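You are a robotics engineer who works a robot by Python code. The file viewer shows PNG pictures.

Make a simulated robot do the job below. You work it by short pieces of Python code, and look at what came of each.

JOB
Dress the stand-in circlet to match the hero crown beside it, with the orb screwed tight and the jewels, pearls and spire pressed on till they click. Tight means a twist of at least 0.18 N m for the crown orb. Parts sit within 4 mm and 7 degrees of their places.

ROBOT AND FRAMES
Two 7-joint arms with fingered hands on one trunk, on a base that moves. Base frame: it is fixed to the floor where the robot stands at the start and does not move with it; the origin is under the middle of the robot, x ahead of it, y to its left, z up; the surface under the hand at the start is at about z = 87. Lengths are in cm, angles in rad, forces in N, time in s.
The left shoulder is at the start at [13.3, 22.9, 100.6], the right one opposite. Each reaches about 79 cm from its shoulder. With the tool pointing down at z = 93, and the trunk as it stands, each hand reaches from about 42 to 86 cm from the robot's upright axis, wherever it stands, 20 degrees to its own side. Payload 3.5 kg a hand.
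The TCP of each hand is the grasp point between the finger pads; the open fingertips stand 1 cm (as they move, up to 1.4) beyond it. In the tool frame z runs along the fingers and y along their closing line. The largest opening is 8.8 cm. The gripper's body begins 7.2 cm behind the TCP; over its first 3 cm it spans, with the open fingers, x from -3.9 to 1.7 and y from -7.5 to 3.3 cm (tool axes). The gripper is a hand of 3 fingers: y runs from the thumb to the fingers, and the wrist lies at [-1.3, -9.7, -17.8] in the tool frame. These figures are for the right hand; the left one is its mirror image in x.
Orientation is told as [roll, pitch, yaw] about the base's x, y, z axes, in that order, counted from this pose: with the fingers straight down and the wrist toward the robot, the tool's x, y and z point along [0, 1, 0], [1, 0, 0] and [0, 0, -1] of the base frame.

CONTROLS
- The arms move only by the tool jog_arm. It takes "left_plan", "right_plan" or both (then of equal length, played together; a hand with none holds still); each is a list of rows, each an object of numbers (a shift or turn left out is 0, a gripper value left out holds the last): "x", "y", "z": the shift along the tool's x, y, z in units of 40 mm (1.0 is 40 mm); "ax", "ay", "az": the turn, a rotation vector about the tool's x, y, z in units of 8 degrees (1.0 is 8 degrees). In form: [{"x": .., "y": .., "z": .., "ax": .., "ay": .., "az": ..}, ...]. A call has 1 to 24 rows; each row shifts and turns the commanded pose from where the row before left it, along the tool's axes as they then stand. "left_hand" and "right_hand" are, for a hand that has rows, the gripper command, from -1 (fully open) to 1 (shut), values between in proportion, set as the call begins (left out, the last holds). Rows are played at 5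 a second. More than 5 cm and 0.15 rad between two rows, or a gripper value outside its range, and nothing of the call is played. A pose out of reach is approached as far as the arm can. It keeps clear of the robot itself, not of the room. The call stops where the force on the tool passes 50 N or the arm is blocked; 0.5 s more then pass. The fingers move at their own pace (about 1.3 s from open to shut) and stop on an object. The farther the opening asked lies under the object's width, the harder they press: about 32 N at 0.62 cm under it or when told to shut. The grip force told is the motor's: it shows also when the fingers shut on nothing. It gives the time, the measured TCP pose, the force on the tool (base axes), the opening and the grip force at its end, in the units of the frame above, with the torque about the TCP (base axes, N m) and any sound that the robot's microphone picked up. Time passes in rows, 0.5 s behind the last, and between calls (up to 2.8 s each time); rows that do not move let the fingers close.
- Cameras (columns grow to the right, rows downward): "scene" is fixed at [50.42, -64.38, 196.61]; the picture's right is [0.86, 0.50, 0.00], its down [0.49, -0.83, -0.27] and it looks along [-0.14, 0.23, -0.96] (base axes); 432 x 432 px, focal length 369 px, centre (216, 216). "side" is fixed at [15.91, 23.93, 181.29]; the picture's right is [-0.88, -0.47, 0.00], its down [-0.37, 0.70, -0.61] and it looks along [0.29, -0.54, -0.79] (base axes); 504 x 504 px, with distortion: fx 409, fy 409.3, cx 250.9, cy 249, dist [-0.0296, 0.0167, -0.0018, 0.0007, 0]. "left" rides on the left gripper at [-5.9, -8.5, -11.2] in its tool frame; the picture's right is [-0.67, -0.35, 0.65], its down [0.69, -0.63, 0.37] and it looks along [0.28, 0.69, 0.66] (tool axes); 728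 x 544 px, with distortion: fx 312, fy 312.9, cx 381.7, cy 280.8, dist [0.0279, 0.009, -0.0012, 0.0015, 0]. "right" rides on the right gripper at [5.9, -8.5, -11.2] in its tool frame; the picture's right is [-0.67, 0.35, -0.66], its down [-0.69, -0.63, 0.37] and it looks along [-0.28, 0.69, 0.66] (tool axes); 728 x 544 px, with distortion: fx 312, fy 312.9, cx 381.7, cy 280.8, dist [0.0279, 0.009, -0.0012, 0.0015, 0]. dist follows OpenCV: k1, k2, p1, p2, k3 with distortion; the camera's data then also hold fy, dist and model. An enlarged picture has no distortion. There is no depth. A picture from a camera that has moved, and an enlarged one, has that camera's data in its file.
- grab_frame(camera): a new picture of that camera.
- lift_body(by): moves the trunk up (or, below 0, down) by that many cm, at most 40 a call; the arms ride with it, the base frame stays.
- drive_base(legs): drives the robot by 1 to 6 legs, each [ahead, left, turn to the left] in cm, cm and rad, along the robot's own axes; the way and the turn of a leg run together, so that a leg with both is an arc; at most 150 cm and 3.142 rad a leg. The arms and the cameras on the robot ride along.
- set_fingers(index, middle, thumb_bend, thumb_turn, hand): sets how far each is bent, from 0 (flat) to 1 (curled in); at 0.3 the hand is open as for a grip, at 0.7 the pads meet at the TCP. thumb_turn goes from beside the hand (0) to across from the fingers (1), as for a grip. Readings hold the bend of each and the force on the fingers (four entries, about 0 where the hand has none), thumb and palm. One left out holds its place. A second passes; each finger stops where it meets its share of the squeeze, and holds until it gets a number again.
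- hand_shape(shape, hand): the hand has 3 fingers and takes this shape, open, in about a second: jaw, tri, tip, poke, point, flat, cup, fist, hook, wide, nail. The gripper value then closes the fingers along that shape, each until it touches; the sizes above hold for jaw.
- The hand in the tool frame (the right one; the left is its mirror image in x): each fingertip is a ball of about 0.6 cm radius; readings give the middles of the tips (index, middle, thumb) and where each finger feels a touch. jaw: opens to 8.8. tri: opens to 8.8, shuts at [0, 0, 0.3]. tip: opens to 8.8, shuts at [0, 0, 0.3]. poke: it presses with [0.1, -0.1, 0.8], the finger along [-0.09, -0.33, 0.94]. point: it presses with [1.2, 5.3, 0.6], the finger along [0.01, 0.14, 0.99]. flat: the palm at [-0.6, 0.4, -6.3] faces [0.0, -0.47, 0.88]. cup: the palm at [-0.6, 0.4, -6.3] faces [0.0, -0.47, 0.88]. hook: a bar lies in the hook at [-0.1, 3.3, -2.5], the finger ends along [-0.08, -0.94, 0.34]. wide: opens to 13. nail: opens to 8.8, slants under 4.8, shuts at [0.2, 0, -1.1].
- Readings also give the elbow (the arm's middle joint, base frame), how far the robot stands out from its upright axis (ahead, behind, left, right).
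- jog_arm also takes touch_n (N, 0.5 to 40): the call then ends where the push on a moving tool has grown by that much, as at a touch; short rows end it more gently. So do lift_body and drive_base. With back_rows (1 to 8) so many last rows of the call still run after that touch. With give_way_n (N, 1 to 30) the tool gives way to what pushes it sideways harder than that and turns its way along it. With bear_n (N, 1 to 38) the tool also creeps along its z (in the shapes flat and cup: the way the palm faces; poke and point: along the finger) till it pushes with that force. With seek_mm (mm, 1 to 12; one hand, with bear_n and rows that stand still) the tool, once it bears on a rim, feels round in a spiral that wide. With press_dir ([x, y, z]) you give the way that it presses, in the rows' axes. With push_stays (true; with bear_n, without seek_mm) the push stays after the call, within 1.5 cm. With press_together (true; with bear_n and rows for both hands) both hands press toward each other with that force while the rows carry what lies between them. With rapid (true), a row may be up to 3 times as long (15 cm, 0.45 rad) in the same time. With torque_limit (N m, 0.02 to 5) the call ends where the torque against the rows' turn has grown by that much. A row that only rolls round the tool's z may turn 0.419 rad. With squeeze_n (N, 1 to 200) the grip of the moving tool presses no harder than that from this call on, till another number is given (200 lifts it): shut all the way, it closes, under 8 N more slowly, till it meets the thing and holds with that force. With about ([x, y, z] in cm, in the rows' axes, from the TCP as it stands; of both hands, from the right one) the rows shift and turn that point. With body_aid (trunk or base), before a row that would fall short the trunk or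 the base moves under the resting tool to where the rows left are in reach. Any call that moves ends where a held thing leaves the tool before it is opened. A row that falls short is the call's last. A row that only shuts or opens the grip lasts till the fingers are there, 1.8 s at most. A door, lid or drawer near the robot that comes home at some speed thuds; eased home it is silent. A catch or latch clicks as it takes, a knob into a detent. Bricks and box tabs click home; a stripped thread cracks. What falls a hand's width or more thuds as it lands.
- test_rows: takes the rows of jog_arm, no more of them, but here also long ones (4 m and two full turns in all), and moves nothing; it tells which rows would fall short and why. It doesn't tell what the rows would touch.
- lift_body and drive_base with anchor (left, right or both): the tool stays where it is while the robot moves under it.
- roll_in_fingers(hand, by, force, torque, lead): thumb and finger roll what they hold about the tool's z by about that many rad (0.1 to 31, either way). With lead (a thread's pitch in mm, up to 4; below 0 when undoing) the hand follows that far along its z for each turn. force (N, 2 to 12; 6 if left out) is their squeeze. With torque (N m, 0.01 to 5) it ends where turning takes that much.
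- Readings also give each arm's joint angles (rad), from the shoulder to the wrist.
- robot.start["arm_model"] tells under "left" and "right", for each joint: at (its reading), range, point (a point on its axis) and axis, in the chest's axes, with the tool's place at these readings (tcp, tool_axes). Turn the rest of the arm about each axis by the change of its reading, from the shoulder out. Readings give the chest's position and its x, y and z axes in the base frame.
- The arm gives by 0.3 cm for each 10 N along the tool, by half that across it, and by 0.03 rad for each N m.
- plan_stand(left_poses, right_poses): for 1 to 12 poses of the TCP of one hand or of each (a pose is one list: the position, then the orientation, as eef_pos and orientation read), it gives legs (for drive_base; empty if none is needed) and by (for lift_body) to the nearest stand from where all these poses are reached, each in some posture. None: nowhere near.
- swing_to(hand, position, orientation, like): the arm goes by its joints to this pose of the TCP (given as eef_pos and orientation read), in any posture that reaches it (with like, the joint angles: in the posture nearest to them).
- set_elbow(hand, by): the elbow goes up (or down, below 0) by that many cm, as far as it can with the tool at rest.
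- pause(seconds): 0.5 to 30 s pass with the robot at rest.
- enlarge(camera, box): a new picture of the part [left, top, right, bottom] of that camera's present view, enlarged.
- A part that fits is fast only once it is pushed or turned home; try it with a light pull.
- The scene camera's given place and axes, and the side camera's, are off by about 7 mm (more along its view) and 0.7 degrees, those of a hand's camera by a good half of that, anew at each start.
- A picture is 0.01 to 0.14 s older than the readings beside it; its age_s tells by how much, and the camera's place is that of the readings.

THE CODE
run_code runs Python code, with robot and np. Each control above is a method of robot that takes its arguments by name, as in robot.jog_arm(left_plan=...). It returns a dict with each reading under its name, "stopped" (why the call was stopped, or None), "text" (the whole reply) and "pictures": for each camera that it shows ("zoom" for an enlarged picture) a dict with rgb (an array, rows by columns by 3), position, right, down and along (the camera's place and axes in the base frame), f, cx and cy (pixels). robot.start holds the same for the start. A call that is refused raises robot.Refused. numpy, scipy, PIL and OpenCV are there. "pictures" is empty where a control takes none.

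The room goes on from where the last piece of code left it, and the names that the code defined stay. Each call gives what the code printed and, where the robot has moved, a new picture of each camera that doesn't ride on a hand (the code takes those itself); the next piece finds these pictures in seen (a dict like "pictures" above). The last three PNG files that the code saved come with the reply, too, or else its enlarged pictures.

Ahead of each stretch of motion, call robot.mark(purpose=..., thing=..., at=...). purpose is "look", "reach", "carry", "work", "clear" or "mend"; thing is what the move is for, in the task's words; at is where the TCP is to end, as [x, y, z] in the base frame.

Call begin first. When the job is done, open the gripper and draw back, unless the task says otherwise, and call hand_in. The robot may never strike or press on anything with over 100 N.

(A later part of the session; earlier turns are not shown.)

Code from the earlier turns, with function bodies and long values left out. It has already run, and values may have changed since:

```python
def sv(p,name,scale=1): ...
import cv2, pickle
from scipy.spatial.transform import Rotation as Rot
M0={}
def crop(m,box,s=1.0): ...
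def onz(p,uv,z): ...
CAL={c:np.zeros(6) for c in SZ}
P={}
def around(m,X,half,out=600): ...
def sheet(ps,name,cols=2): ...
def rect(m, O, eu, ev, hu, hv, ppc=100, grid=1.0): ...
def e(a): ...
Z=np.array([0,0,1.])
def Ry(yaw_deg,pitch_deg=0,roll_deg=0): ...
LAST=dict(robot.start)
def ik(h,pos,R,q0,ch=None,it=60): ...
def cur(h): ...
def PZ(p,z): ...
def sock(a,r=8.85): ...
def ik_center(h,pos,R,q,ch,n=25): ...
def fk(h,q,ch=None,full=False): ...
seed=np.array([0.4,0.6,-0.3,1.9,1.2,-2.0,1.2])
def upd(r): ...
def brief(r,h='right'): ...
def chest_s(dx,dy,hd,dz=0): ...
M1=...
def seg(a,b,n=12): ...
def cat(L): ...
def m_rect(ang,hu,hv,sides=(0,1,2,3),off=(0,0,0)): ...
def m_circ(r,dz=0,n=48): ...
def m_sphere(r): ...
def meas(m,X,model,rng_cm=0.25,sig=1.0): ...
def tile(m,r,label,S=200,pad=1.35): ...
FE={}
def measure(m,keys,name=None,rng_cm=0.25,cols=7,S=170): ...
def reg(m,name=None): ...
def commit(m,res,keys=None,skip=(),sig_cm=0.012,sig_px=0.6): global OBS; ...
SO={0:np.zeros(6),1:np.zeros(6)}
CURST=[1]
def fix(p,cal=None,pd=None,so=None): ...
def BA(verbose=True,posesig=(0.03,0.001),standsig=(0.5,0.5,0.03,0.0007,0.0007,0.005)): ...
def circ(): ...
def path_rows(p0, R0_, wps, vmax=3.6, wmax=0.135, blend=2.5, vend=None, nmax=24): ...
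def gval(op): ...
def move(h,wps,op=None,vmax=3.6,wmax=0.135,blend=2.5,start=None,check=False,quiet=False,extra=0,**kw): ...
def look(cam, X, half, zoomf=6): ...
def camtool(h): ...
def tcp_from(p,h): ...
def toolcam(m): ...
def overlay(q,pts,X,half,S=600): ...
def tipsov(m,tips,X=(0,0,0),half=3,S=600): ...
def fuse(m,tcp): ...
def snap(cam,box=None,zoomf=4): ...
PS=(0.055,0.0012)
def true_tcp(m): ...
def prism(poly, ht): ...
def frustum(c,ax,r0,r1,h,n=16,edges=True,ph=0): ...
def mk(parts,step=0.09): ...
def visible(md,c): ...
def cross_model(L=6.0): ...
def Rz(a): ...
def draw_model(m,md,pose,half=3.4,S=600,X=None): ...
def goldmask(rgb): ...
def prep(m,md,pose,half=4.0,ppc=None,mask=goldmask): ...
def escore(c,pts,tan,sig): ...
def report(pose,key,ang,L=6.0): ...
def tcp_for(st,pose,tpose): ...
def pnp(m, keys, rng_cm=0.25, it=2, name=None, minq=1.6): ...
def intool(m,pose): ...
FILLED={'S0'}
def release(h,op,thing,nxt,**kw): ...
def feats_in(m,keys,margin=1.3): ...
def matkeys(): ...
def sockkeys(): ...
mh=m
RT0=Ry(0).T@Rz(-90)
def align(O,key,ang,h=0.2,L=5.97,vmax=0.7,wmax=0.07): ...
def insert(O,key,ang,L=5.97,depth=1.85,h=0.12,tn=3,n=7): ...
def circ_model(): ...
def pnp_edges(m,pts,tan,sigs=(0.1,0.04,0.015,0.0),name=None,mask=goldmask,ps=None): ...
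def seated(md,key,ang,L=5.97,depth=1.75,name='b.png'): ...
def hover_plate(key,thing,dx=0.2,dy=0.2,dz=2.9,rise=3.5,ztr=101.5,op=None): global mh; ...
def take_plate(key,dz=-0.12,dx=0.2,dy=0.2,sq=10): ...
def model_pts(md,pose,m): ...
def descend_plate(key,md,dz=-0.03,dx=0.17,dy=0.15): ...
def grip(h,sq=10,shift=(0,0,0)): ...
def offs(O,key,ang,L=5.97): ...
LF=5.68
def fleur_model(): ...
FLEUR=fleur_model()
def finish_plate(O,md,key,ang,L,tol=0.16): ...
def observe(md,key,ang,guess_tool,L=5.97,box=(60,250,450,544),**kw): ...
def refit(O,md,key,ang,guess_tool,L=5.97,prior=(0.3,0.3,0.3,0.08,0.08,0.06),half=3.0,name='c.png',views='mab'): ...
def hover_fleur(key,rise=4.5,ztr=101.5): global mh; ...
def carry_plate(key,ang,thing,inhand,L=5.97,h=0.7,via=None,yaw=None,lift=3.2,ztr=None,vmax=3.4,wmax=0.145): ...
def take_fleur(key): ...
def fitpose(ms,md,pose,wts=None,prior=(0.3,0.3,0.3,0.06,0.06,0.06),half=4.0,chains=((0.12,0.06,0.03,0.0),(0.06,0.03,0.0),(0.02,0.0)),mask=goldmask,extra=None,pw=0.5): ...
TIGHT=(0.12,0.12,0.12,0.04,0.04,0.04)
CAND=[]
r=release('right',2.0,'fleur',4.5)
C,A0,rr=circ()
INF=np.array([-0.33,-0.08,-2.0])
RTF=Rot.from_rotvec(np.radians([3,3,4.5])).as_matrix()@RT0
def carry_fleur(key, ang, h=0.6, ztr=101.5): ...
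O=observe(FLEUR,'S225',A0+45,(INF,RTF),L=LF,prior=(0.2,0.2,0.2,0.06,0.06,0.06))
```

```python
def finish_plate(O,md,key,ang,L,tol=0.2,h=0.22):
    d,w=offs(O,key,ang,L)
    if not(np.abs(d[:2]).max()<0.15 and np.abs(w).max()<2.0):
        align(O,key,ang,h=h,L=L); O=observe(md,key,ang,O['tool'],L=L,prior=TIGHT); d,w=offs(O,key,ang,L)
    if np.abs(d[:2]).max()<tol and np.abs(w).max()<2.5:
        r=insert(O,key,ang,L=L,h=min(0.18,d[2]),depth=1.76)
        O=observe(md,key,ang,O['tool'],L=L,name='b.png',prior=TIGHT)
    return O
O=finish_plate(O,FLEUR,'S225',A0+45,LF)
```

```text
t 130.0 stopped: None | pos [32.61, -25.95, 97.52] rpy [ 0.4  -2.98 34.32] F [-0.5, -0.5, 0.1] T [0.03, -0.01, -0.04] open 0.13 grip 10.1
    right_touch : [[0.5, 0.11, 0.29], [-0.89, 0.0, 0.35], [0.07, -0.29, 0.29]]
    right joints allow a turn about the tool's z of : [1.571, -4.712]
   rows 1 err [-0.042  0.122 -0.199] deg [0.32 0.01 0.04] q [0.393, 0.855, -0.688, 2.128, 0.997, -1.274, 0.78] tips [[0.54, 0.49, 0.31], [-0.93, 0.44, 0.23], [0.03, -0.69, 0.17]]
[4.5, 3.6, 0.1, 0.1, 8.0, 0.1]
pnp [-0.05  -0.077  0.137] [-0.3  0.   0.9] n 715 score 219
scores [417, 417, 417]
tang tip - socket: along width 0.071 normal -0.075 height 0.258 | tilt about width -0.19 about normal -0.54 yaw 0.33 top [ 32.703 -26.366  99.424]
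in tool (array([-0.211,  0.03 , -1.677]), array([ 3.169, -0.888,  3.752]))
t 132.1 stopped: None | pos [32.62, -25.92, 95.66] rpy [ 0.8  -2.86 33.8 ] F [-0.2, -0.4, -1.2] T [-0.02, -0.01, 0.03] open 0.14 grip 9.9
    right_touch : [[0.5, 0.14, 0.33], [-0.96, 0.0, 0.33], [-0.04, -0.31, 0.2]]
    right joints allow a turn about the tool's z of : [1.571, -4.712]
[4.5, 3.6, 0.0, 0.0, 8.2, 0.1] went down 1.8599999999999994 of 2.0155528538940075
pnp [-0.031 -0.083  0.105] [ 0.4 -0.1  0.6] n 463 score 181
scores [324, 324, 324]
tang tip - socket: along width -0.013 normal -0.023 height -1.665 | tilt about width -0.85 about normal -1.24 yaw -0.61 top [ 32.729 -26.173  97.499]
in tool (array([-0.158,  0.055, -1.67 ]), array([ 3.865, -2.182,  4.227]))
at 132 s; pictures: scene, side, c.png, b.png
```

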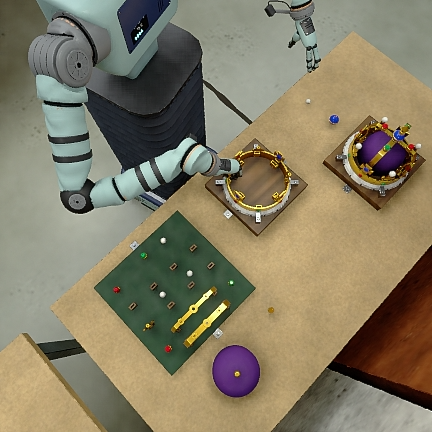

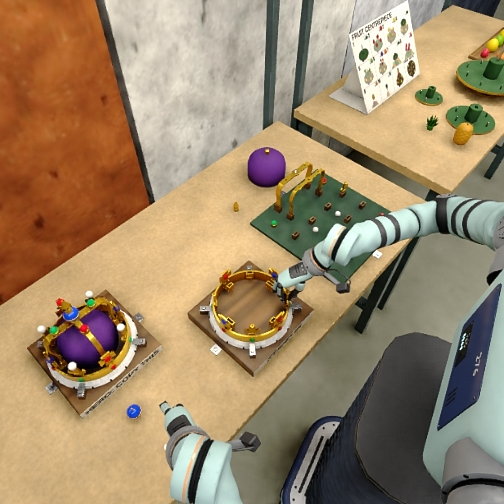

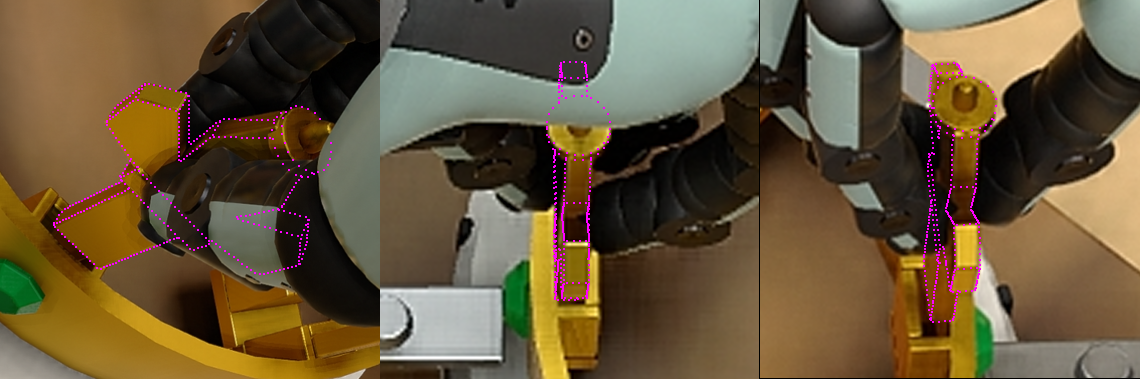

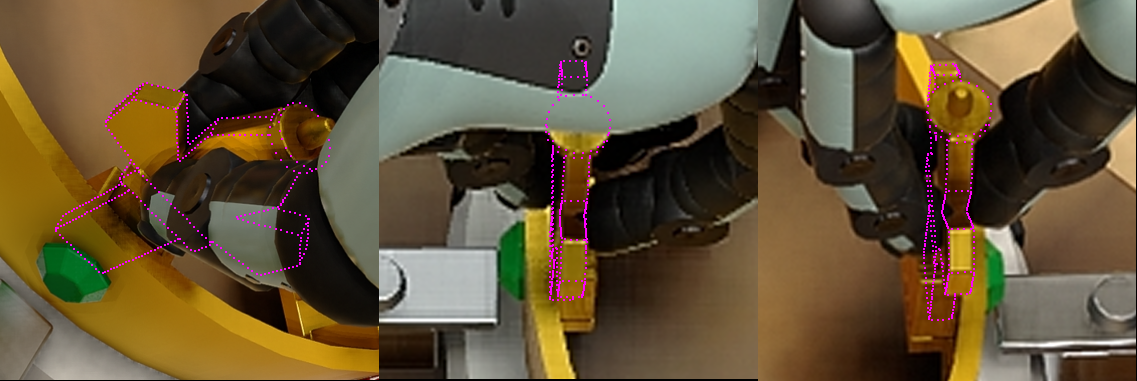

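```python
FILLED.add('S225')
r=release('right',2.0,'fleur',4.5); print(r['right_opening'])
hover_fleur('D4',ztr=101.5)
f=seated(FLEUR,'S225',A0+45,LF)
d=true_tcp(mh)[0]-P['D4']; print(d)
assert np.abs(d[:2]).max()<0.6
take_fleur('D4')
INF=np.array([-0.3,-0.03,-1.85]); RTF=Rot.from_rotvec(np.radians([3,1.5,4.5])).as_matrix()@RT0
p,R=cur('right'); Rn=Rz(A0-45-90)@RTF.T; tg=P['S315']+Z*(LF+0.7)-Rn@INF
robot.mark(purpose='carry',thing='fleur',at=[float(v) for v in tg-Z*2.45])
w=Rot.from_matrix(Rn@R.T).as_rotvec(); Rm=lambda s:Rot.from_rotvec(s*w).as_matrix()@R
r=move('right',[(p+Z*1.4,R),(p+Z*3.2,R),(PZ(p+[0,1.5,0],99),R),(np.array([38.5,-52,101.5]),Rm(0.3)),(PZ(tg,101.5),Rm(0.97)),(tg,Rn)],vmax=3.4,wmax=0.145,check=True)
O=observe(FLEUR,'S315',A0-45,(INF,RTF),L=LF,prior=(0.2,0.2,0.2,0.06,0.06,0.06))
```

```text
1.95
t 138.2 stopped: None | pos [35.03, -73.85, 95.31] rpy [  0.23  -0.11 -14.38] F [-0.1, -0.4, -0.4] T [-0.01, 0.0, 0.0] open 1.96 grip 0.1
    right joints allow a turn about the tool's z of : [2.094, -0.873]
   rows 18 err [0.002 0.153 0.009] deg [ 0.19 -0.17  0.34] q [0.122, 1.246, -0.243, 1.206, 1.52, -0.794, 0.208] tips [[0.5, 1.62, 0.29], [-0.85, 1.55, 0.27], [-0.03, -1.59, 0.15]]
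pnp [-0.003  0.075  0.032] [0.7 0.4 0.2] n 387 score 110
scores [378, 378, 378]
tang tip - socket: along width -0.013 normal 0.016 height -1.736 | tilt about width -1.24 about normal 0.12 yaw -0.58 top [ 32.864 -26.251  97.428]
[0.237 0.327 2.779]
t 140.6 stopped: None | pos [35.09, -74.16, 90.49] rpy [ -0.17   0.11 -14.78] F [0.0, -0.3, -0.5] T [-0.03, 0.01, -0.05] open 1.96 grip 0.0
    right joints allow a turn about the tool's z of : [0.0, -0.698]
   rows 5 err [ 0.062 -0.157 -0.261] deg [-0.14  0.15 -0.06] q [0.173, 1.136, -0.276, 1.065, 1.487, -0.737, 0.093] tips [[0.5, 1.62, 0.29], [-0.85, 1.55, 0.27], [-0.03, -1.59, 0.15]]
grip: F [0.07, -0.08, 0.15] [-0.3, 0.3, 1.0] open 0.01 grip 9.7 ff [5.8, 0.9, 0.0, 0.0, 6.7, 0.1] touch [[0.51, 0.01, 0.46], [-1.0, 0.01, 0.35], [-0.06, -0.37, 0.33]] tips [[0.54, 0.26, 0.46], [-0.92, 0.47, 0.3], [0.03, -0.9, 0.24]] None
t 146.9 stopped: None | pos [45.06, -29.76, 98.49] rpy [ -1.72  -2.81 -55.18] F [-0.2, -0.4, 0.2] T [0.01, -0.03, -0.02] open 0.01 grip 10.1
    right_touch : [[0.73, 0.05, 0.34], [-0.88, 0.17, 0.29], [0.18, -0.39, 0.27]]
    right joints allow a turn about the tool's z of : [0.873, -3.316]
   rows 19 err [ 0.031 -0.312  0.475] deg [0.05 0.16 0.  ] q [0.766, 0.377, -0.691, 1.492, 1.025, -2.471, 2.548] tips [[0.7, 0.38, 0.33], [-0.92, 0.47, 0.3], [0.0, -0.73, 0.29]]
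pnp [-0.025  0.063  0.012] [0.5 0.  0.8] n 627 score 715
scores [175, 196, 86]
tang tip - socket: along width -0.111 normal 0.209 height 1.360 | tilt about width -0.15 about normal 0.67 yaw 6.46 top [ 44.909 -29.66  100.527]
in tool (array([-0.12 ,  0.002, -1.929]), array([ 3.009,  2.427, -1.989]))
at 147 s; pictures: scene, side, a.png, b.png, c.png
```

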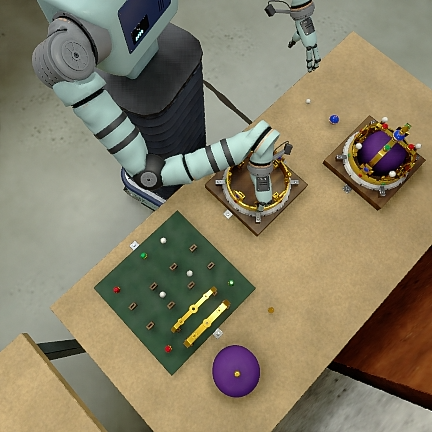

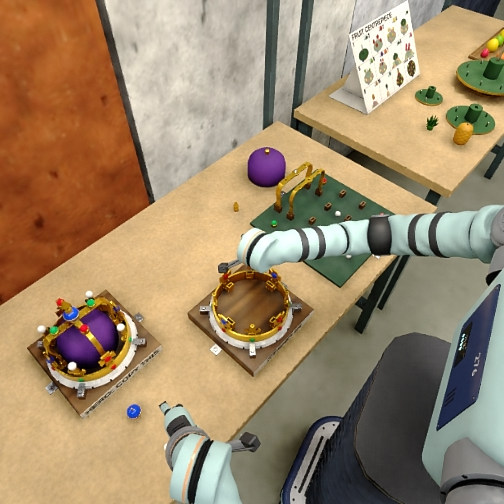

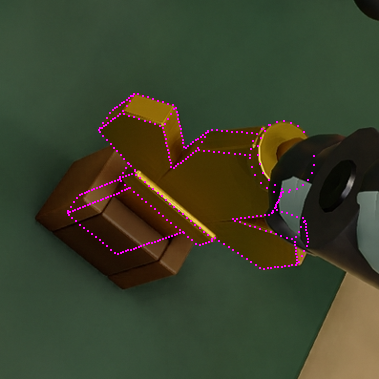

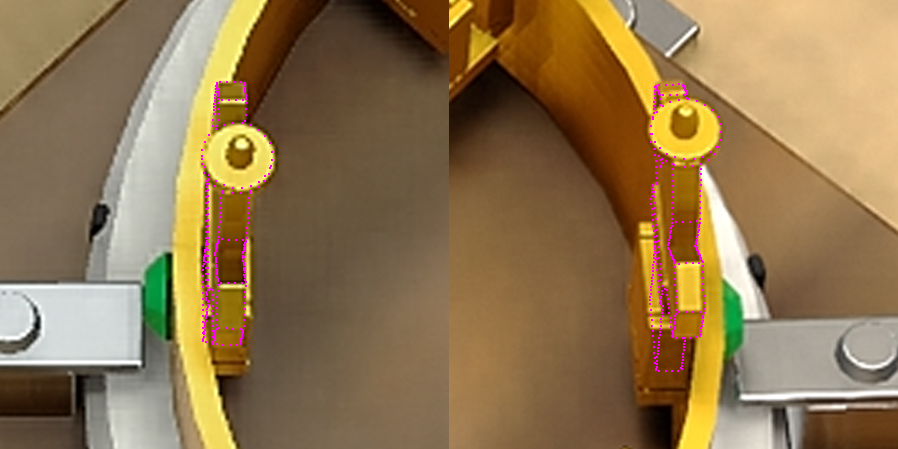

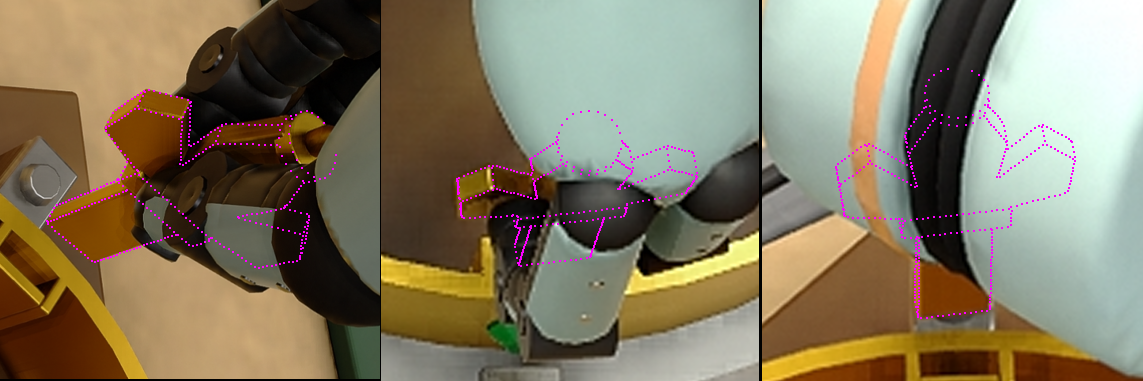

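```python
res,T=measure(O['m'],['I0','I270'],None,0.15); CAND=[(O['m'],res)]; print({k:(r['shift'],r['q']) for k,r in res.items()})
O=finish_plate(O,FLEUR,'S315',A0-45,LF,h=0.35)
```

```text
{'I0': (array([ 0.   , -0.003]), np.float64(3.7100410967505746)), 'I270': (array([0.003, 0.003]), np.float64(2.306078001704846))}
t 147.7 stopped: None | pos [44.89, -29.38, 97.4] rpy [ -2.35  -2.98 -61.36] F [0.1, 1.1, -0.5] T [-0.01, -0.01, -0.01] open 0.01 grip 10.1
    right_touch : [[0.4, 0.13, 0.39], [-0.81, -0.03, 0.34], [0.11, -0.34, 0.2]]
    right joints allow a turn about the tool's z of : [0.873, -3.491]
   rows 2 err [ 0.053  0.176 -0.188] deg [0.07 0.01 0.29] q [0.759, 0.302, -0.653, 1.41, 1.009, -2.555, 2.653] tips [[0.56, 0.4, 0.4], [-0.89, 0.44, 0.24], [0.0, -0.73, 0.29]]
[6.7, 2.7, 0.0, 0.0, 9.4, 0.1]
pnp [-0.13   0.064  0.022] [-0.   0.5  0.5] n 635 score 656
scores [147, 136, 147]
tang tip - socket: along width 0.192 normal -0.196 height 0.305 | tilt about width -0.48 about normal -2.24 yaw -5.77 top [ 44.708 -29.353  99.468]
in tool (array([-0.091,  0.041, -1.916]), array([ 3.727, -0.061,  3.979]))
at 148 s; pictures: scene, side, c.png
```

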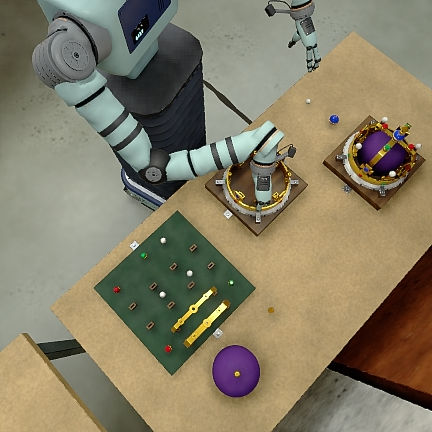

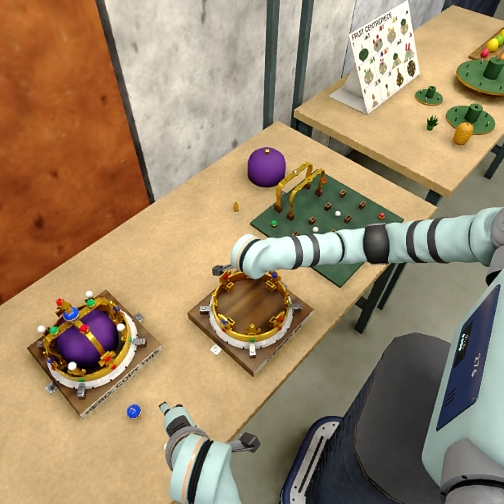

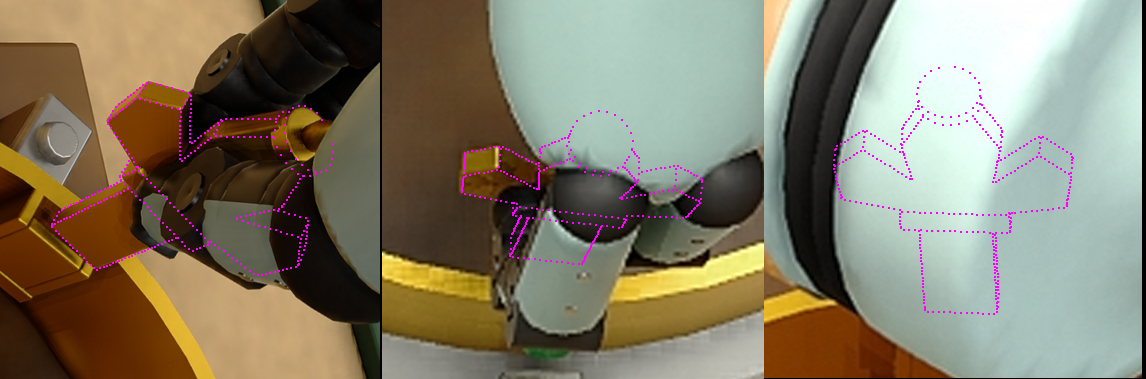

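```python
O=finish_plate(O,FLEUR,'S315',A0-45,LF,h=0.25)
```

```text
t 148.5 stopped: None | pos [44.92, -29.52, 97.32] rpy [  0.    -3.44 -55.69] F [-0.1, -0.4, -0.8] T [0.01, 0.02, -0.03] open 0.01 grip 10.1
    right_touch : [[0.6, 0.0, 0.44], [-0.78, -0.07, 0.32], [0.12, -0.31, 0.31]]
    right joints allow a turn about the tool's z of : [0.873, -3.491]
   rows 2 err [ 0.045 -0.015 -0.183] deg [0.28 0.11 0.05] q [0.761, 0.396, -0.745, 1.491, 0.986, -2.395, 2.566] tips [[0.37, 0.43, 0.39], [-0.89, 0.44, 0.24], [0.0, -0.73, 0.29]]
[6.7, 2.7, 0.1, 0.1, 9.5, 0.1]
pnp [-0.062  0.023 -0.025] [0.5 0.5 1. ] n 629 score 688
scores [187, 168, 183]
tang tip - socket: along width -0.097 normal -0.091 height 0.027 | tilt about width -2.67 about normal 0.91 yaw -1.75 top [ 44.844 -29.634  99.188]
in tool (array([-0.139,  0.13 , -1.837]), array([6.21 , 0.771, 5.872]))
at 148 s; pictures: scene, side, c.png
```

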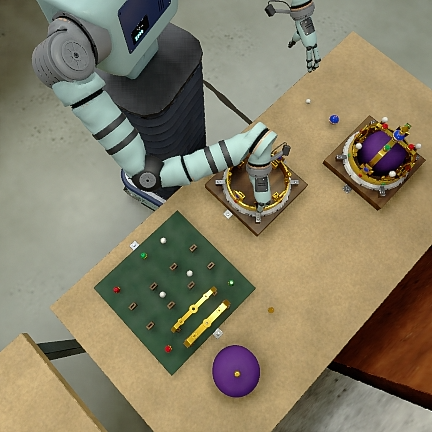

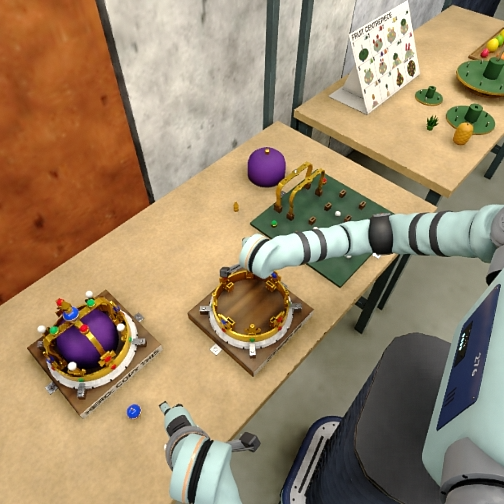

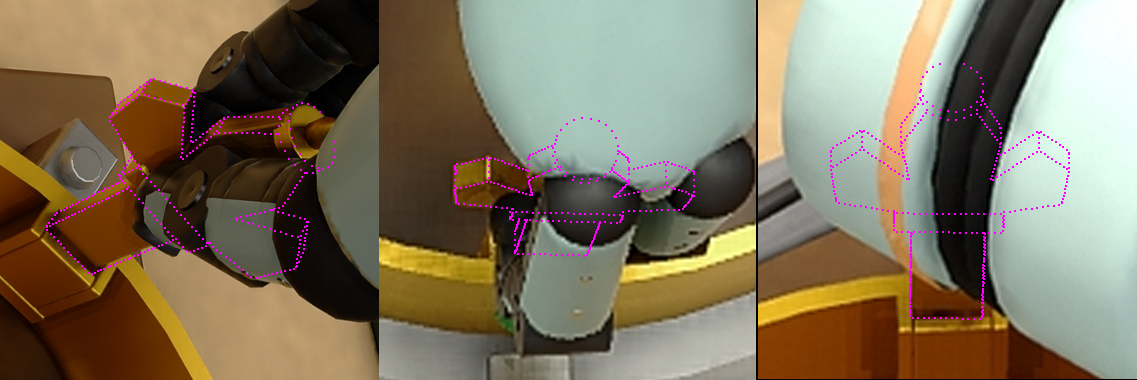

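```python
r=insert(O,'S315',A0-45,L=LF,h=0.1,depth=1.74)
O=observe(FLEUR,'S315',A0-45,O['tool'],L=LF,name='b.png',prior=TIGHT)
```

```text
t 150.6 stopped: None | pos [44.86, -29.42, 95.54] rpy [ -1.26  -5.9  -54.14] F [0.5, -0.6, 0.4] T [-0.02, 0.01, 0.03] open 0.01 grip 10.3
    right_touch : [[0.37, 0.17, 0.4], [-0.79, -0.02, 0.3], [0.09, -0.34, 0.37]]
    right joints allow a turn about the tool's z of : [0.873, -3.316]
[6.8, 3.0, 0.0, 0.1, 9.6, 0.1] went down 1.779999999999987 of 1.7613519942229345
pnp [0.011 0.111 0.029] [-0.1 -0.5  1.5] n 630 score 613
scores [143, 144, 134]
tang tip - socket: along width -0.217 normal -0.362 height -1.721 | tilt about width -2.96 about normal 2.27 yaw -0.25 top [ 44.713 -29.43   97.435]
in tool (array([-0.201,  0.148, -1.772]), array([8.869, 3.373, 5.934]))
at 151 s; pictures: scene, side, b.png
```

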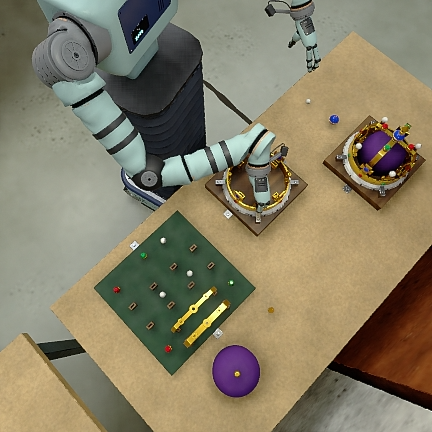

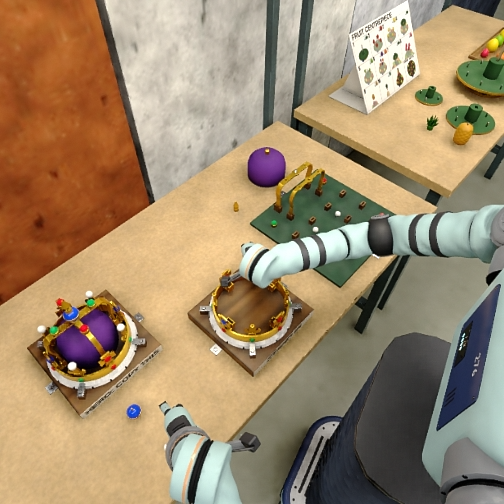

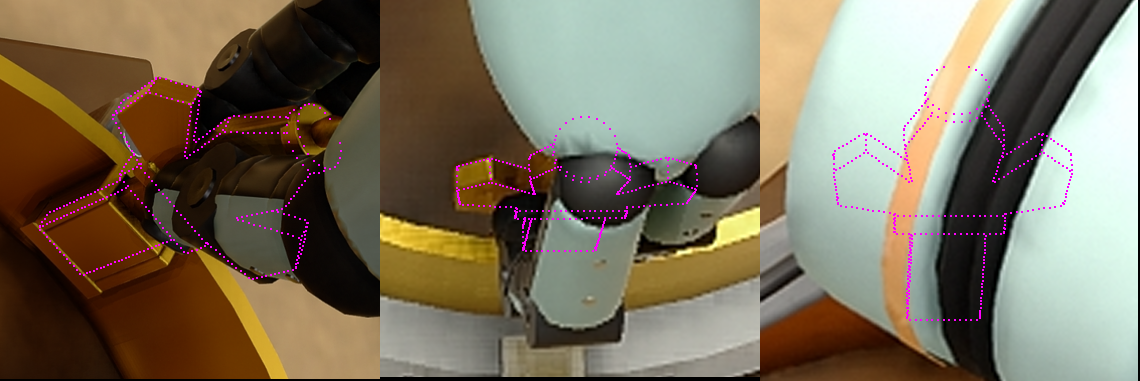

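```python
FILLED.add('S315')
for m_,res_ in CAND: commit(m_,res_)
CAND=[]
sd=BA(posesig=PS,verbose=False); C,A0,rr=circ(); print(C,A0,CAL['right'])
qs=fix(M0['scene'])
ZT=P['pD'][2]-0.86; print('table',ZT,'mat',P['pA'][2]-0.86)
e1=onz(qs,(2*2,2*742),ZT); e2=onz(qs,(2*700,2*90),ZT); print(e1,e2)
nrm=e(A0); print('edge dist from origin',e1@nrm,e2@nrm)
# column top corners in the present scene picture
qq=fix(dict(seen['scene'],cam='scene')); qd=fix(dict(seen['side'],cam='side'))
print([onz(qq,uv,z) for uv,z in (((175,60),100),((160,92),100),((200,170),30),((160,200),30))])
# cap silhouette
def sil(m,box):
    c=crop(fix(m),box); r,g,b=[c['rgb'][...,i].astype(int) for i in range(3)]; mk_=((b>g+12)&(r>g)).astype(np.uint8)
    mk_=cv2.morphologyEx(mk_,cv2.MORPH_CLOSE,np.ones((5,5))); ct=max(cv2.findContours(mk_,cv2.RETR_EXTERNAL,cv2.CHAIN_APPROX_NONE)[0],key=len)[:,0]; return c,ct
c,ct=sil(M0['scene'],[900,1650,1350,2100]); X=np.array([onz(c,uv,ZT+2) for uv in ct[::4]]); print(X.min(0),X.max(0),(X.min(0)+X.max(0))/2,(X.max(0)-X.min(0))/2)
for k in ('knob','spire','G1','G2','R1','R2','pA','pB','pC','pD','orbpin','nH','nNE','nSW','wS','wSW','hjSW','hjNW','hsp','hpW'): print(k,P[k])
o=PZ(P['knob'],92); u=np.cross(Z,o-qd['position']); u/=np.linalg.norm(u)
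rect(M1['side'],o,-u,Z,7.5,7,45).save('a.png')
```

```text
[ 40.328 -21.913  93.517] -14.748340491844715 [-0.056  0.099 -0.386  0.002 -0.002  0.   ]
table 85.87520938610928 mat 86.87688290158046
[  6.516 -84.916  85.875] [31.328 14.745 85.875]
edge dist from origin 27.918535687597185 26.542024194519716
[array([ -0.361,  -2.734, 100.   ]), array([  1.836, -14.767, 100.   ]), array([ 7.41 , -6.352, 30.   ]), array([ -1.083, -29.246,  30.   ])]
[ 54.972 -78.942  87.875] [ 68.263 -65.78   87.875] [ 61.618 -72.361  87.875] [6.645 6.581 0.   ]
knob [ 61.383 -72.117  96.837]
spire [ 62.398 -53.117  89.94 ]
G1 [ 22.091 -58.539  88.518]
G2 [ 48.666 -52.231  88.517]
R1 [ 20.935 -70.876  88.52 ]
R2 [ 42.522 -76.934  88.515]
pA [ 24.63  -51.586  87.737]
pB [ 36.674 -56.024  87.734]
pC [ 33.102 -65.237  87.736]
pD [40.852 14.425 86.735]
orbpin [51.483 12.027 89.431]
nH [ 43.682 -64.079  98.36 ]
nNE [ 44.839 -59.787  98.922]
nSW [ 42.551 -68.447  98.906]
wS [ 48.519 -65.399  99.077]
wSW [ 47.374 -69.738  98.484]
hjSW [ 67.851   0.217 104.143]
hjNW [ 64.654   5.728 104.568]
hsp [ 69.003   4.617 110.182]
hpW [61.415  0.192 98.281]
at 151 s; pictures: a.png
```

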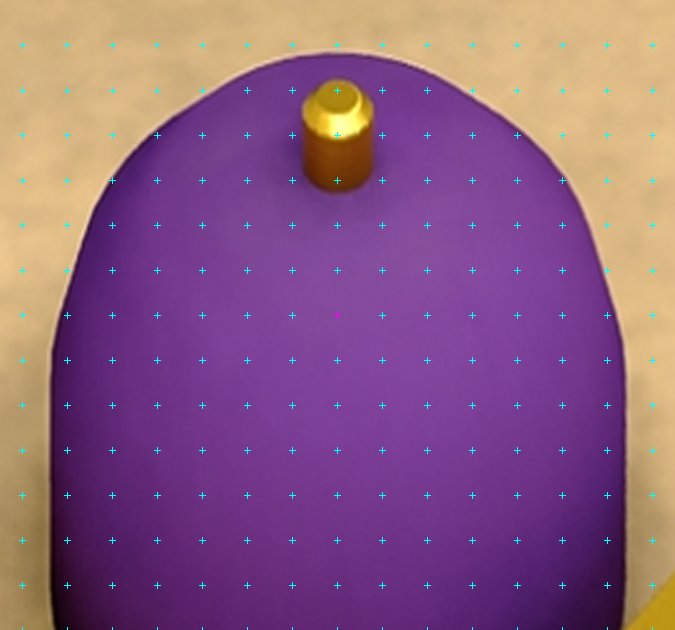

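```python
def best_margin(h,p,yaws,ch,sd_=None):
    best=(-1,None,None)
    for y in yaws:
        s0=sd_ if sd_ is not None else seed
        b=ik_center(h,p,Ry(y),ik(h,p,Ry(y),s0,ch,30)[0],ch,6)
        if b and b[1]>best[0]: best=(b[1],y,b[2]+1)
    return best
need3={'cap':(PZ(P['knob'],96),[-60,-45,-30,-15]),'capup':(PZ(P['knob'],107),[-60,-45,-30,-15]),'spire':(PZ(P['spire'],86.8),[-30,-15,0]),'wide':(PZ(P['wS'],97.8),[A0]),'nar':(PZ(P['nH'],98),[A0]),'G1':(PZ(P['G1'],87.5),[-15,15,45]),'pA':(PZ(P['pA'],87.5),[-15,15,45]),'R1':(PZ(P['R1'],87.5),[-45,-15,15]),'R2':(PZ(P['R2'],87.5),[-45,-15]),
 'Ccap':(PZ(C,109),[0,30]),'Cw':(PZ(C,102.5),[A0]),'Cwup':(PZ(C,111),[A0]),'Cn':(PZ(C,105),[A0+90]),'top':(PZ(C,110),[15,45,75]),'j180':(PZ(sock(180,4.5),104),[A0+90]),'p225':(PZ(sock(225),99),[A0+45,A0+135]),'p135':(PZ(sock(135),99),[A0+45,A0+135])}
print(' '*20+' '.join('%8s'%k for k in need3))
for st in [(0,-18,0,-5),(0,-22,10,-5),(2,-20,0,-5),(-2,-24,15,-5),(-2,-22,10,-10),(-4,-26,15,-8),(-2,-28,10,-5),(4,-20,0,0)]:
    ch=chest_s(*st); s=''
    for k,(p,ys) in need3.items():
        b=best_margin('right',p,ys,ch); s+=' %4.2f@%3d'%(b[0],b[1]) if b[1] is not None else '    --   '
    sl=np.array([0.4,0.6,-0.3,1.7,1.3,-1.8,0.8])
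    for p,ys in ((PZ(P['orbpin'],87.5),[-15,15]),(PZ(P['pD'],87),[-15,15]),(PZ(C,104),[-45,-75,-15])):
        b=best_margin('left',p,ys,ch,sl); s+=' L%4.2f@%3d'%(b[0],b[1]) if b[1] is not None else '  L  --   '
    print('%-19s'%(st,),s)
```

```text
cap    capup    spire     wide      nar       G1       pA       R1       R2     Ccap       Cw     Cwup       Cn      top     j180     p225     p135
(0, -18, 0, -5)      0.63@-30 0.81@-30 0.88@-15 0.86@-14 0.65@-14 0.47@ 45 0.33@ 45 0.45@ 15 1.20@-15 0.37@  0 0.20@-14 0.22@-14 0.57@ 75 0.56@ 75 0.42@ 75 0.58@120 0.69@120 L0.98@-15 L0.61@-15 L0.69@-75
(0, -22, 10, -5)     1.10@-30 1.16@-15 1.06@  0 0.63@-14 0.44@-14 0.26@ 45 0.19@ 45 0.25@ 15 0.86@-15 0.32@  0 0.13@-14 0.16@-14 0.46@ 75 0.44@ 75 0.32@ 75 0.45@120 0.76@120 L0.91@-15 L0.82@-15 L0.65@-75
(2, -20, 0, -5)      0.92@-30 1.04@-30 0.95@  0 0.73@-14 0.53@-14 0.38@ 45 0.25@ 45 0.37@ 15 1.05@-15 0.35@  0 0.14@-14 0.19@-14 0.52@ 75 0.50@ 75 0.38@ 75 0.52@120 0.65@120 L0.92@-15 L0.58@-15 L0.57@-75
(-2, -24, 15, -5)    1.14@-30 1.20@-15 1.09@  0 0.61@-14 0.41@-14 0.21@ 45 0.17@ 45 0.21@ 15 0.81@-45 0.34@  0 0.15@-14 0.16@-14 0.48@ 75 0.47@ 75 0.35@ 75 0.47@120 0.78@120 L0.81@-15 L0.98@-15 L0.60@-45
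(-2, -22, 10, -10)   1.04@-30 1.07@-30 1.08@  0 0.66@-14 0.46@-14 0.22@ 45 0.10@ 45 0.32@ 15 0.90@-15 0.39@  0 0.15@-14 0.23@-14 0.52@ 75 0.54@ 75 0.37@ 75 0.48@120 0.77@120 L0.92@-15 L0.79@-15 L0.65@-45
(-4, -26, 15, -8)    1.11@-30 1.14@-15 1.08@  0 0.61@-14 0.41@-14 0.18@ 45 0.09@ 45 0.25@ 15 0.83@-15 0.42@ 30 0.09@-14 0.20@-14 0.58@ 75 0.58@ 75 0.44@ 75 0.55@120 0.74@120 L0.81@-15 L1.00@-15 L0.63@-45
(-2, -28, 10, -5)    1.14@-30 1.17@-15 0.97@  0 0.60@-14 0.40@-14 0.20@ 45 0.13@ 45 0.23@ 15 0.82@-15 0.49@ 30 0.14@-14 0.18@-14 0.64@ 75 0.63@ 75 0.52@ 75 0.62@120 0.60@120 L0.93@-15 L1.03@-15 L0.76@-75
(4, -20, 0, 0)       0.94@-30 1.14@-30 0.93@  0 0.74@-14 0.54@-14 0.43@ 45 0.36@ 45 0.37@-45 1.08@-15 0.31@  0 0.28@-14 0.11@-14 0.48@ 75 0.44@ 75 0.35@ 75 0.51@120 0.65@120 L0.97@-15 L0.66@-15 L0.54@-75
at 151 s; pictures: none, as the robot has not moved
```

```python
need3['Cw']=(PZ(sock(-90,2.5),102.5),[A0]); need3['Cwup']=(PZ(sock(-90,2.5),111),[A0])
print(' '*20+' '.join('%8s'%k for k in need3))
for st in [(0,-18,0,0),(1,-19,0,0),(0,-20,0,0),(-1,-22,0,0),(2,-20,-5,0),(0,-23,-4,0),(3,-24,-10,0)]:
    ch=chest_s(*st); s=''
    for k,(p,ys) in need3.items():
        b=best_margin('right',p,ys,ch); s+=' %4.2f/%d  '%(b[0],b[2]) if b[1] is not None else '    --   '
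    for p,ys in ((PZ(P['orbpin'],87.5),[-15,15]),(PZ(P['pD'],87),[-15,15]),(PZ(C,104),[-45,-75,-15])):
        b=best_margin('left',p,ys,ch,sl); s+=' L%4.2f@%3d'%(b[0],b[1]) if b[1] is not None else '  L  --   '
    print('%-19s'%(st,),s)
```

```text
cap    capup    spire     wide      nar       G1       pA       R1       R2     Ccap       Cw     Cwup       Cn      top     j180     p225     p135
(0, -18, 0, 0)       0.39/4   0.76/4   0.64/4   0.94/4   0.72/4   0.57/1   0.47/4   0.50/1   1.17/2   0.38/4   0.32/6   0.23/7   0.61/4   0.57/4   0.47/4   0.65/4   0.66/2   L0.96@-15 L0.75@-15 L0.70@-75
(1, -19, 0, 0)       0.63/4   0.90/4   0.76/4   0.87/4   0.66/4   0.54/1   0.43/4   0.47/1   1.20/1   0.36/4   0.29/6   0.17/7   0.58/4   0.54/4   0.44/4   0.62/4   0.65/2   L0.98@-15 L0.73@-15 L0.68@-75
(0, -20, 0, 0)       0.57/4   0.86/4   0.68/4   0.89/4   0.67/4   0.54/4   0.43/4   0.46/4   1.22/4   0.42/4   0.31/6   0.20/7   0.64/4   0.60/4   0.50/4   0.67/4   0.62/2   L0.98@-15 L0.78@-15 L0.70@-75
(-1, -22, 0, 0)      0.56/4   0.85/4   0.59/4   0.89/4   0.67/4   0.51/4   0.42/4   0.47/1   1.22/4   0.49/4   0.33/6   0.23/7   0.71/4   0.67/4   0.57/4   0.74/4   0.56/2   L0.99@-15 L0.85@-15 L0.71@-75
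(2, -20, -5, 0)      0.57/4   0.86/4   0.67/4   0.89/4   0.67/4   0.54/4   0.43/4   0.54/1   1.21/2   0.42/4   0.31/6   0.21/7   0.64/4   0.60/4   0.50/4   0.67/4   0.55/2   L0.97@-15 L0.66@-15 L0.54@-75
(0, -23, -4, 0)      0.53/4   0.84/4   0.50/4   0.89/4   0.67/4   0.50/4   0.41/4   0.55/1   1.19/2   0.54/4   0.35/6   0.25/7   0.70/2   0.71/2   0.61/4   0.78/4   0.48/2   L1.06@-15 L0.79@-15 L0.58@-75
(3, -24, -10, 0)     0.65/4   0.92/4   0.59/4   0.85/4   0.63/4   0.47/4   0.39/4   0.62/4   1.15/2   0.54/4   0.32/2   0.22/7   0.61/2   0.61/2   0.61/2   0.71/2   0.40/2   L0.94@-15 L0.67@-15 L0.36@-75
at 151 s; pictures: none, as the robot has not moved
```

```python
r=release('right',2.1,'fleur',4.5); print(r['right_opening'])
p,R=cur('right')
r=move('right',[(p+Z*4.5,R),(p+Z*7.5,Ry(-45))],vmax=3.0)
robot.mark(purpose='reach',thing='cap',at=[float(P['knob'][0]),float(P['knob'][1]),96.4])
r=upd(robot.drive_base(legs=[[7,-10,0]])); brief(r); print(r['robot x, y, heading'],r['left_eef_pos'])
SO[2]=np.zeros(6); CURST[0]=2
def move2(plans,ops=None,**kw):
    # both hands in one call; plans: {hand:(wps,start)}
    rows={h:path_rows(*(s or cur(h)),w)[0] for h,(w,s) in plans.items()}; n=max(len(v) for v in rows.values())
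    a={h+'_plan':v+[{'x':0.0}]*(n-len(v)) for h,v in rows.items()}
    t=robot.test_rows(**a)
    if 'would fall short: row' in t['text']: print(t['text']); raise RuntimeError('short')
    for h,o in (ops or {}).items(): a[h+'_hand']=gval(o)
    r=upd(robot.jog_arm(**a,**kw))
    for h in plans: brief(r,h); print(r[h+'_joint angles'])
    return r
Rc=Ry(-30); g=P['knob']+Rc[:,0]*0.2
r=move2({'right':([(PZ(g,103),Rc),(PZ(g,100),Rc)],None),'left':([(np.array([47,14,105.]),Ry(-15))],None)},{'right':3.4})
f=seated(FLEUR,'S315',A0-45,LF)
mh=snap('right',[0,0,560,544],4); sv(mh,'a.png',0.4)
```

```text
1.98
t 153.2 stopped: None | pos [44.91, -29.38, 102.94] rpy [ -0.06  -0.46 -45.03] F [0.7, 0.3, 0.0] T [0.0, 0.01, 0.01] open 1.98 grip 0.1
    right joints allow a turn about the tool's z of : [0.175, -3.491]
   rows 5 err [ 0.04  0.01 -0.12] deg [-0.36 -0.28 -0.03] q [0.78, 0.457, -0.642, 1.658, 1.136, -2.473, 2.405] tips [[0.53, 1.55, 0.31], [-0.86, 1.6, 0.31], [0.05, -1.72, 0.25]]
t 155.1 stopped: None | pos [51.91, -39.51, 102.96] rpy [  0.06  -0.06 -44.81] F [-0.1, 0.6, 0.9] T [0.0, -0.01, 0.05] open 1.98 grip 0.1
[0.03, -21.3, -0.005] [40.91, 2.71, 105.99]
t 158.9 stopped: None | pos [61.44, -71.74, 100.13] rpy [ -0.17   0.11 -29.74] F [0.0, 1.1, -1.1] T [0.05, 0.0, 0.01] open 3.17 grip 0.0
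    left joints allow a turn about the tool's z of : [2.094, -2.967]
    right joints allow a turn about the tool's z of : [0.698, -0.524]
[0.853, 0.86, -0.538, 0.81, 1.035, -1.124, 0.867]
t 158.9 stopped: None | pos [46.93, 14.41, 104.76] rpy [  0.     0.11 -14.9 ] F [-0.6, 1.1, -0.1] T [-0.01, -0.01, 0.01] open 8.75 grip 0.0
    left joints allow a turn about the tool's z of : [2.094, -2.967]
    right joints allow a turn about the tool's z of : [0.698, -0.524]
[0.291, 0.73, 0.075, 1.861, 1.354, -1.74, 0.529]
scores [426, 426, 426]
tang tip - socket: along width -0.025 normal 0.047 height -1.747 | tilt about width 3.23 about normal -0.20 yaw 0.01 top [ 44.65  -29.245  97.443]
at 159 s; pictures: scene, side, b.png, a.png
```

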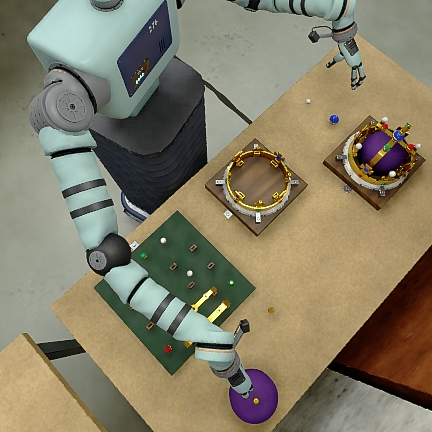

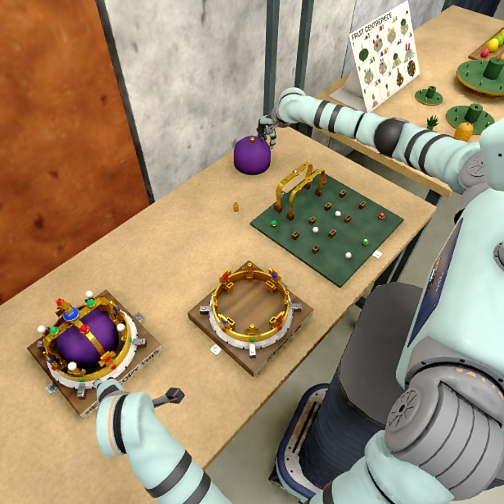

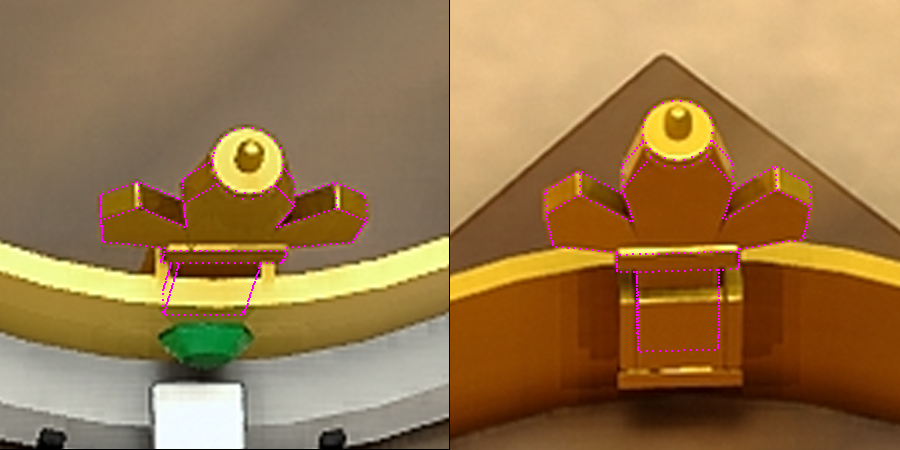

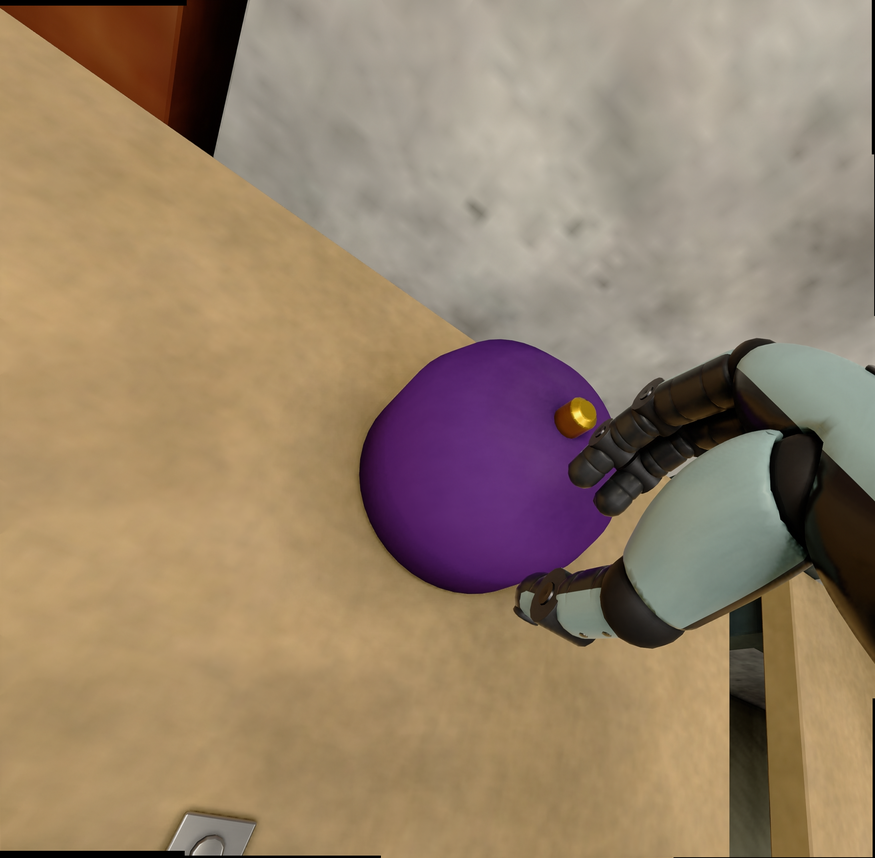

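```python
print([k for k in LAST if 'sound' in k or 'hear' in k]); print(LAST['text'][-900:])
Ms=snap('scene',[85,205,300,432],5); Md=snap('side',[215,120,410,290],5)
sheet([crop(Ms,[0,0,Ms['rgb'].shape[1],Ms['rgb'].shape[0]],0.55),crop(Md,[0,0,Md['rgb'].shape[1],Md['rgb'].shape[0]],0.6)],'a.png')
X0=onz(fix(dict(seen['scene'],cam='scene')),(256,401),96.84); print(X0)
FE['knob2']=m_circ(0.8,-0.33); P['knob2']=X0
T=[]
for m in (Ms,Md,mh):
    c=around(m,X0,2.0,380); T.append(c)
sheet(T,'b.png',3)
```

```text
[]
w: [12.09, 22.31, 110.28]
right_eef_pos: [61.44, -71.74, 100.13]
right_orientation: [-0.003, 0.002, -0.519]
right_ft_force: [0.0, 1.1, -1.1]
right_wrist_torque: [0.05, 0.0, 0.01]
right_opening: 3.17
right_gripper_force: 0.0
right_shape: jaw
right_bend: [0.55, 0.55, 0.56, 1.0]
right_finger forces: [0.0, 0.1, 0.0, 0.0, 0.0, 0.0]
right_fingertips: [[0.48, 2.28, 0.32], [-0.93, 2.32, 0.27], [0.03, -2.23, 0.35]]
right_joint angles: [0.853, 0.86, -0.538, 0.81, 1.035, -1.124, 0.867]
right_elbow: [23.76, -63.75, 120.57]
left joints allow a turn about the tool's z of: [2.094, -2.967]
right joints allow a turn about the tool's z of: [0.698, -0.524]
trunk travel left (down, up): [-38.0, 7.4]
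robot x, y, heading: [0.01, -21.27, -0.005]
stands out: [66.4, 23.0, 50.8, 54.6]
chest position: [-2.44, -21.07, 130.62]
chest axes: [[0.9998, -0.0039, -0.0179], [0.0039, 1.0, 0.0001], [0.0179, -0.0002, 0.9998]]
[ 68.387 -75.14   96.84 ]
at 159 s; pictures: a.png, b.png
```

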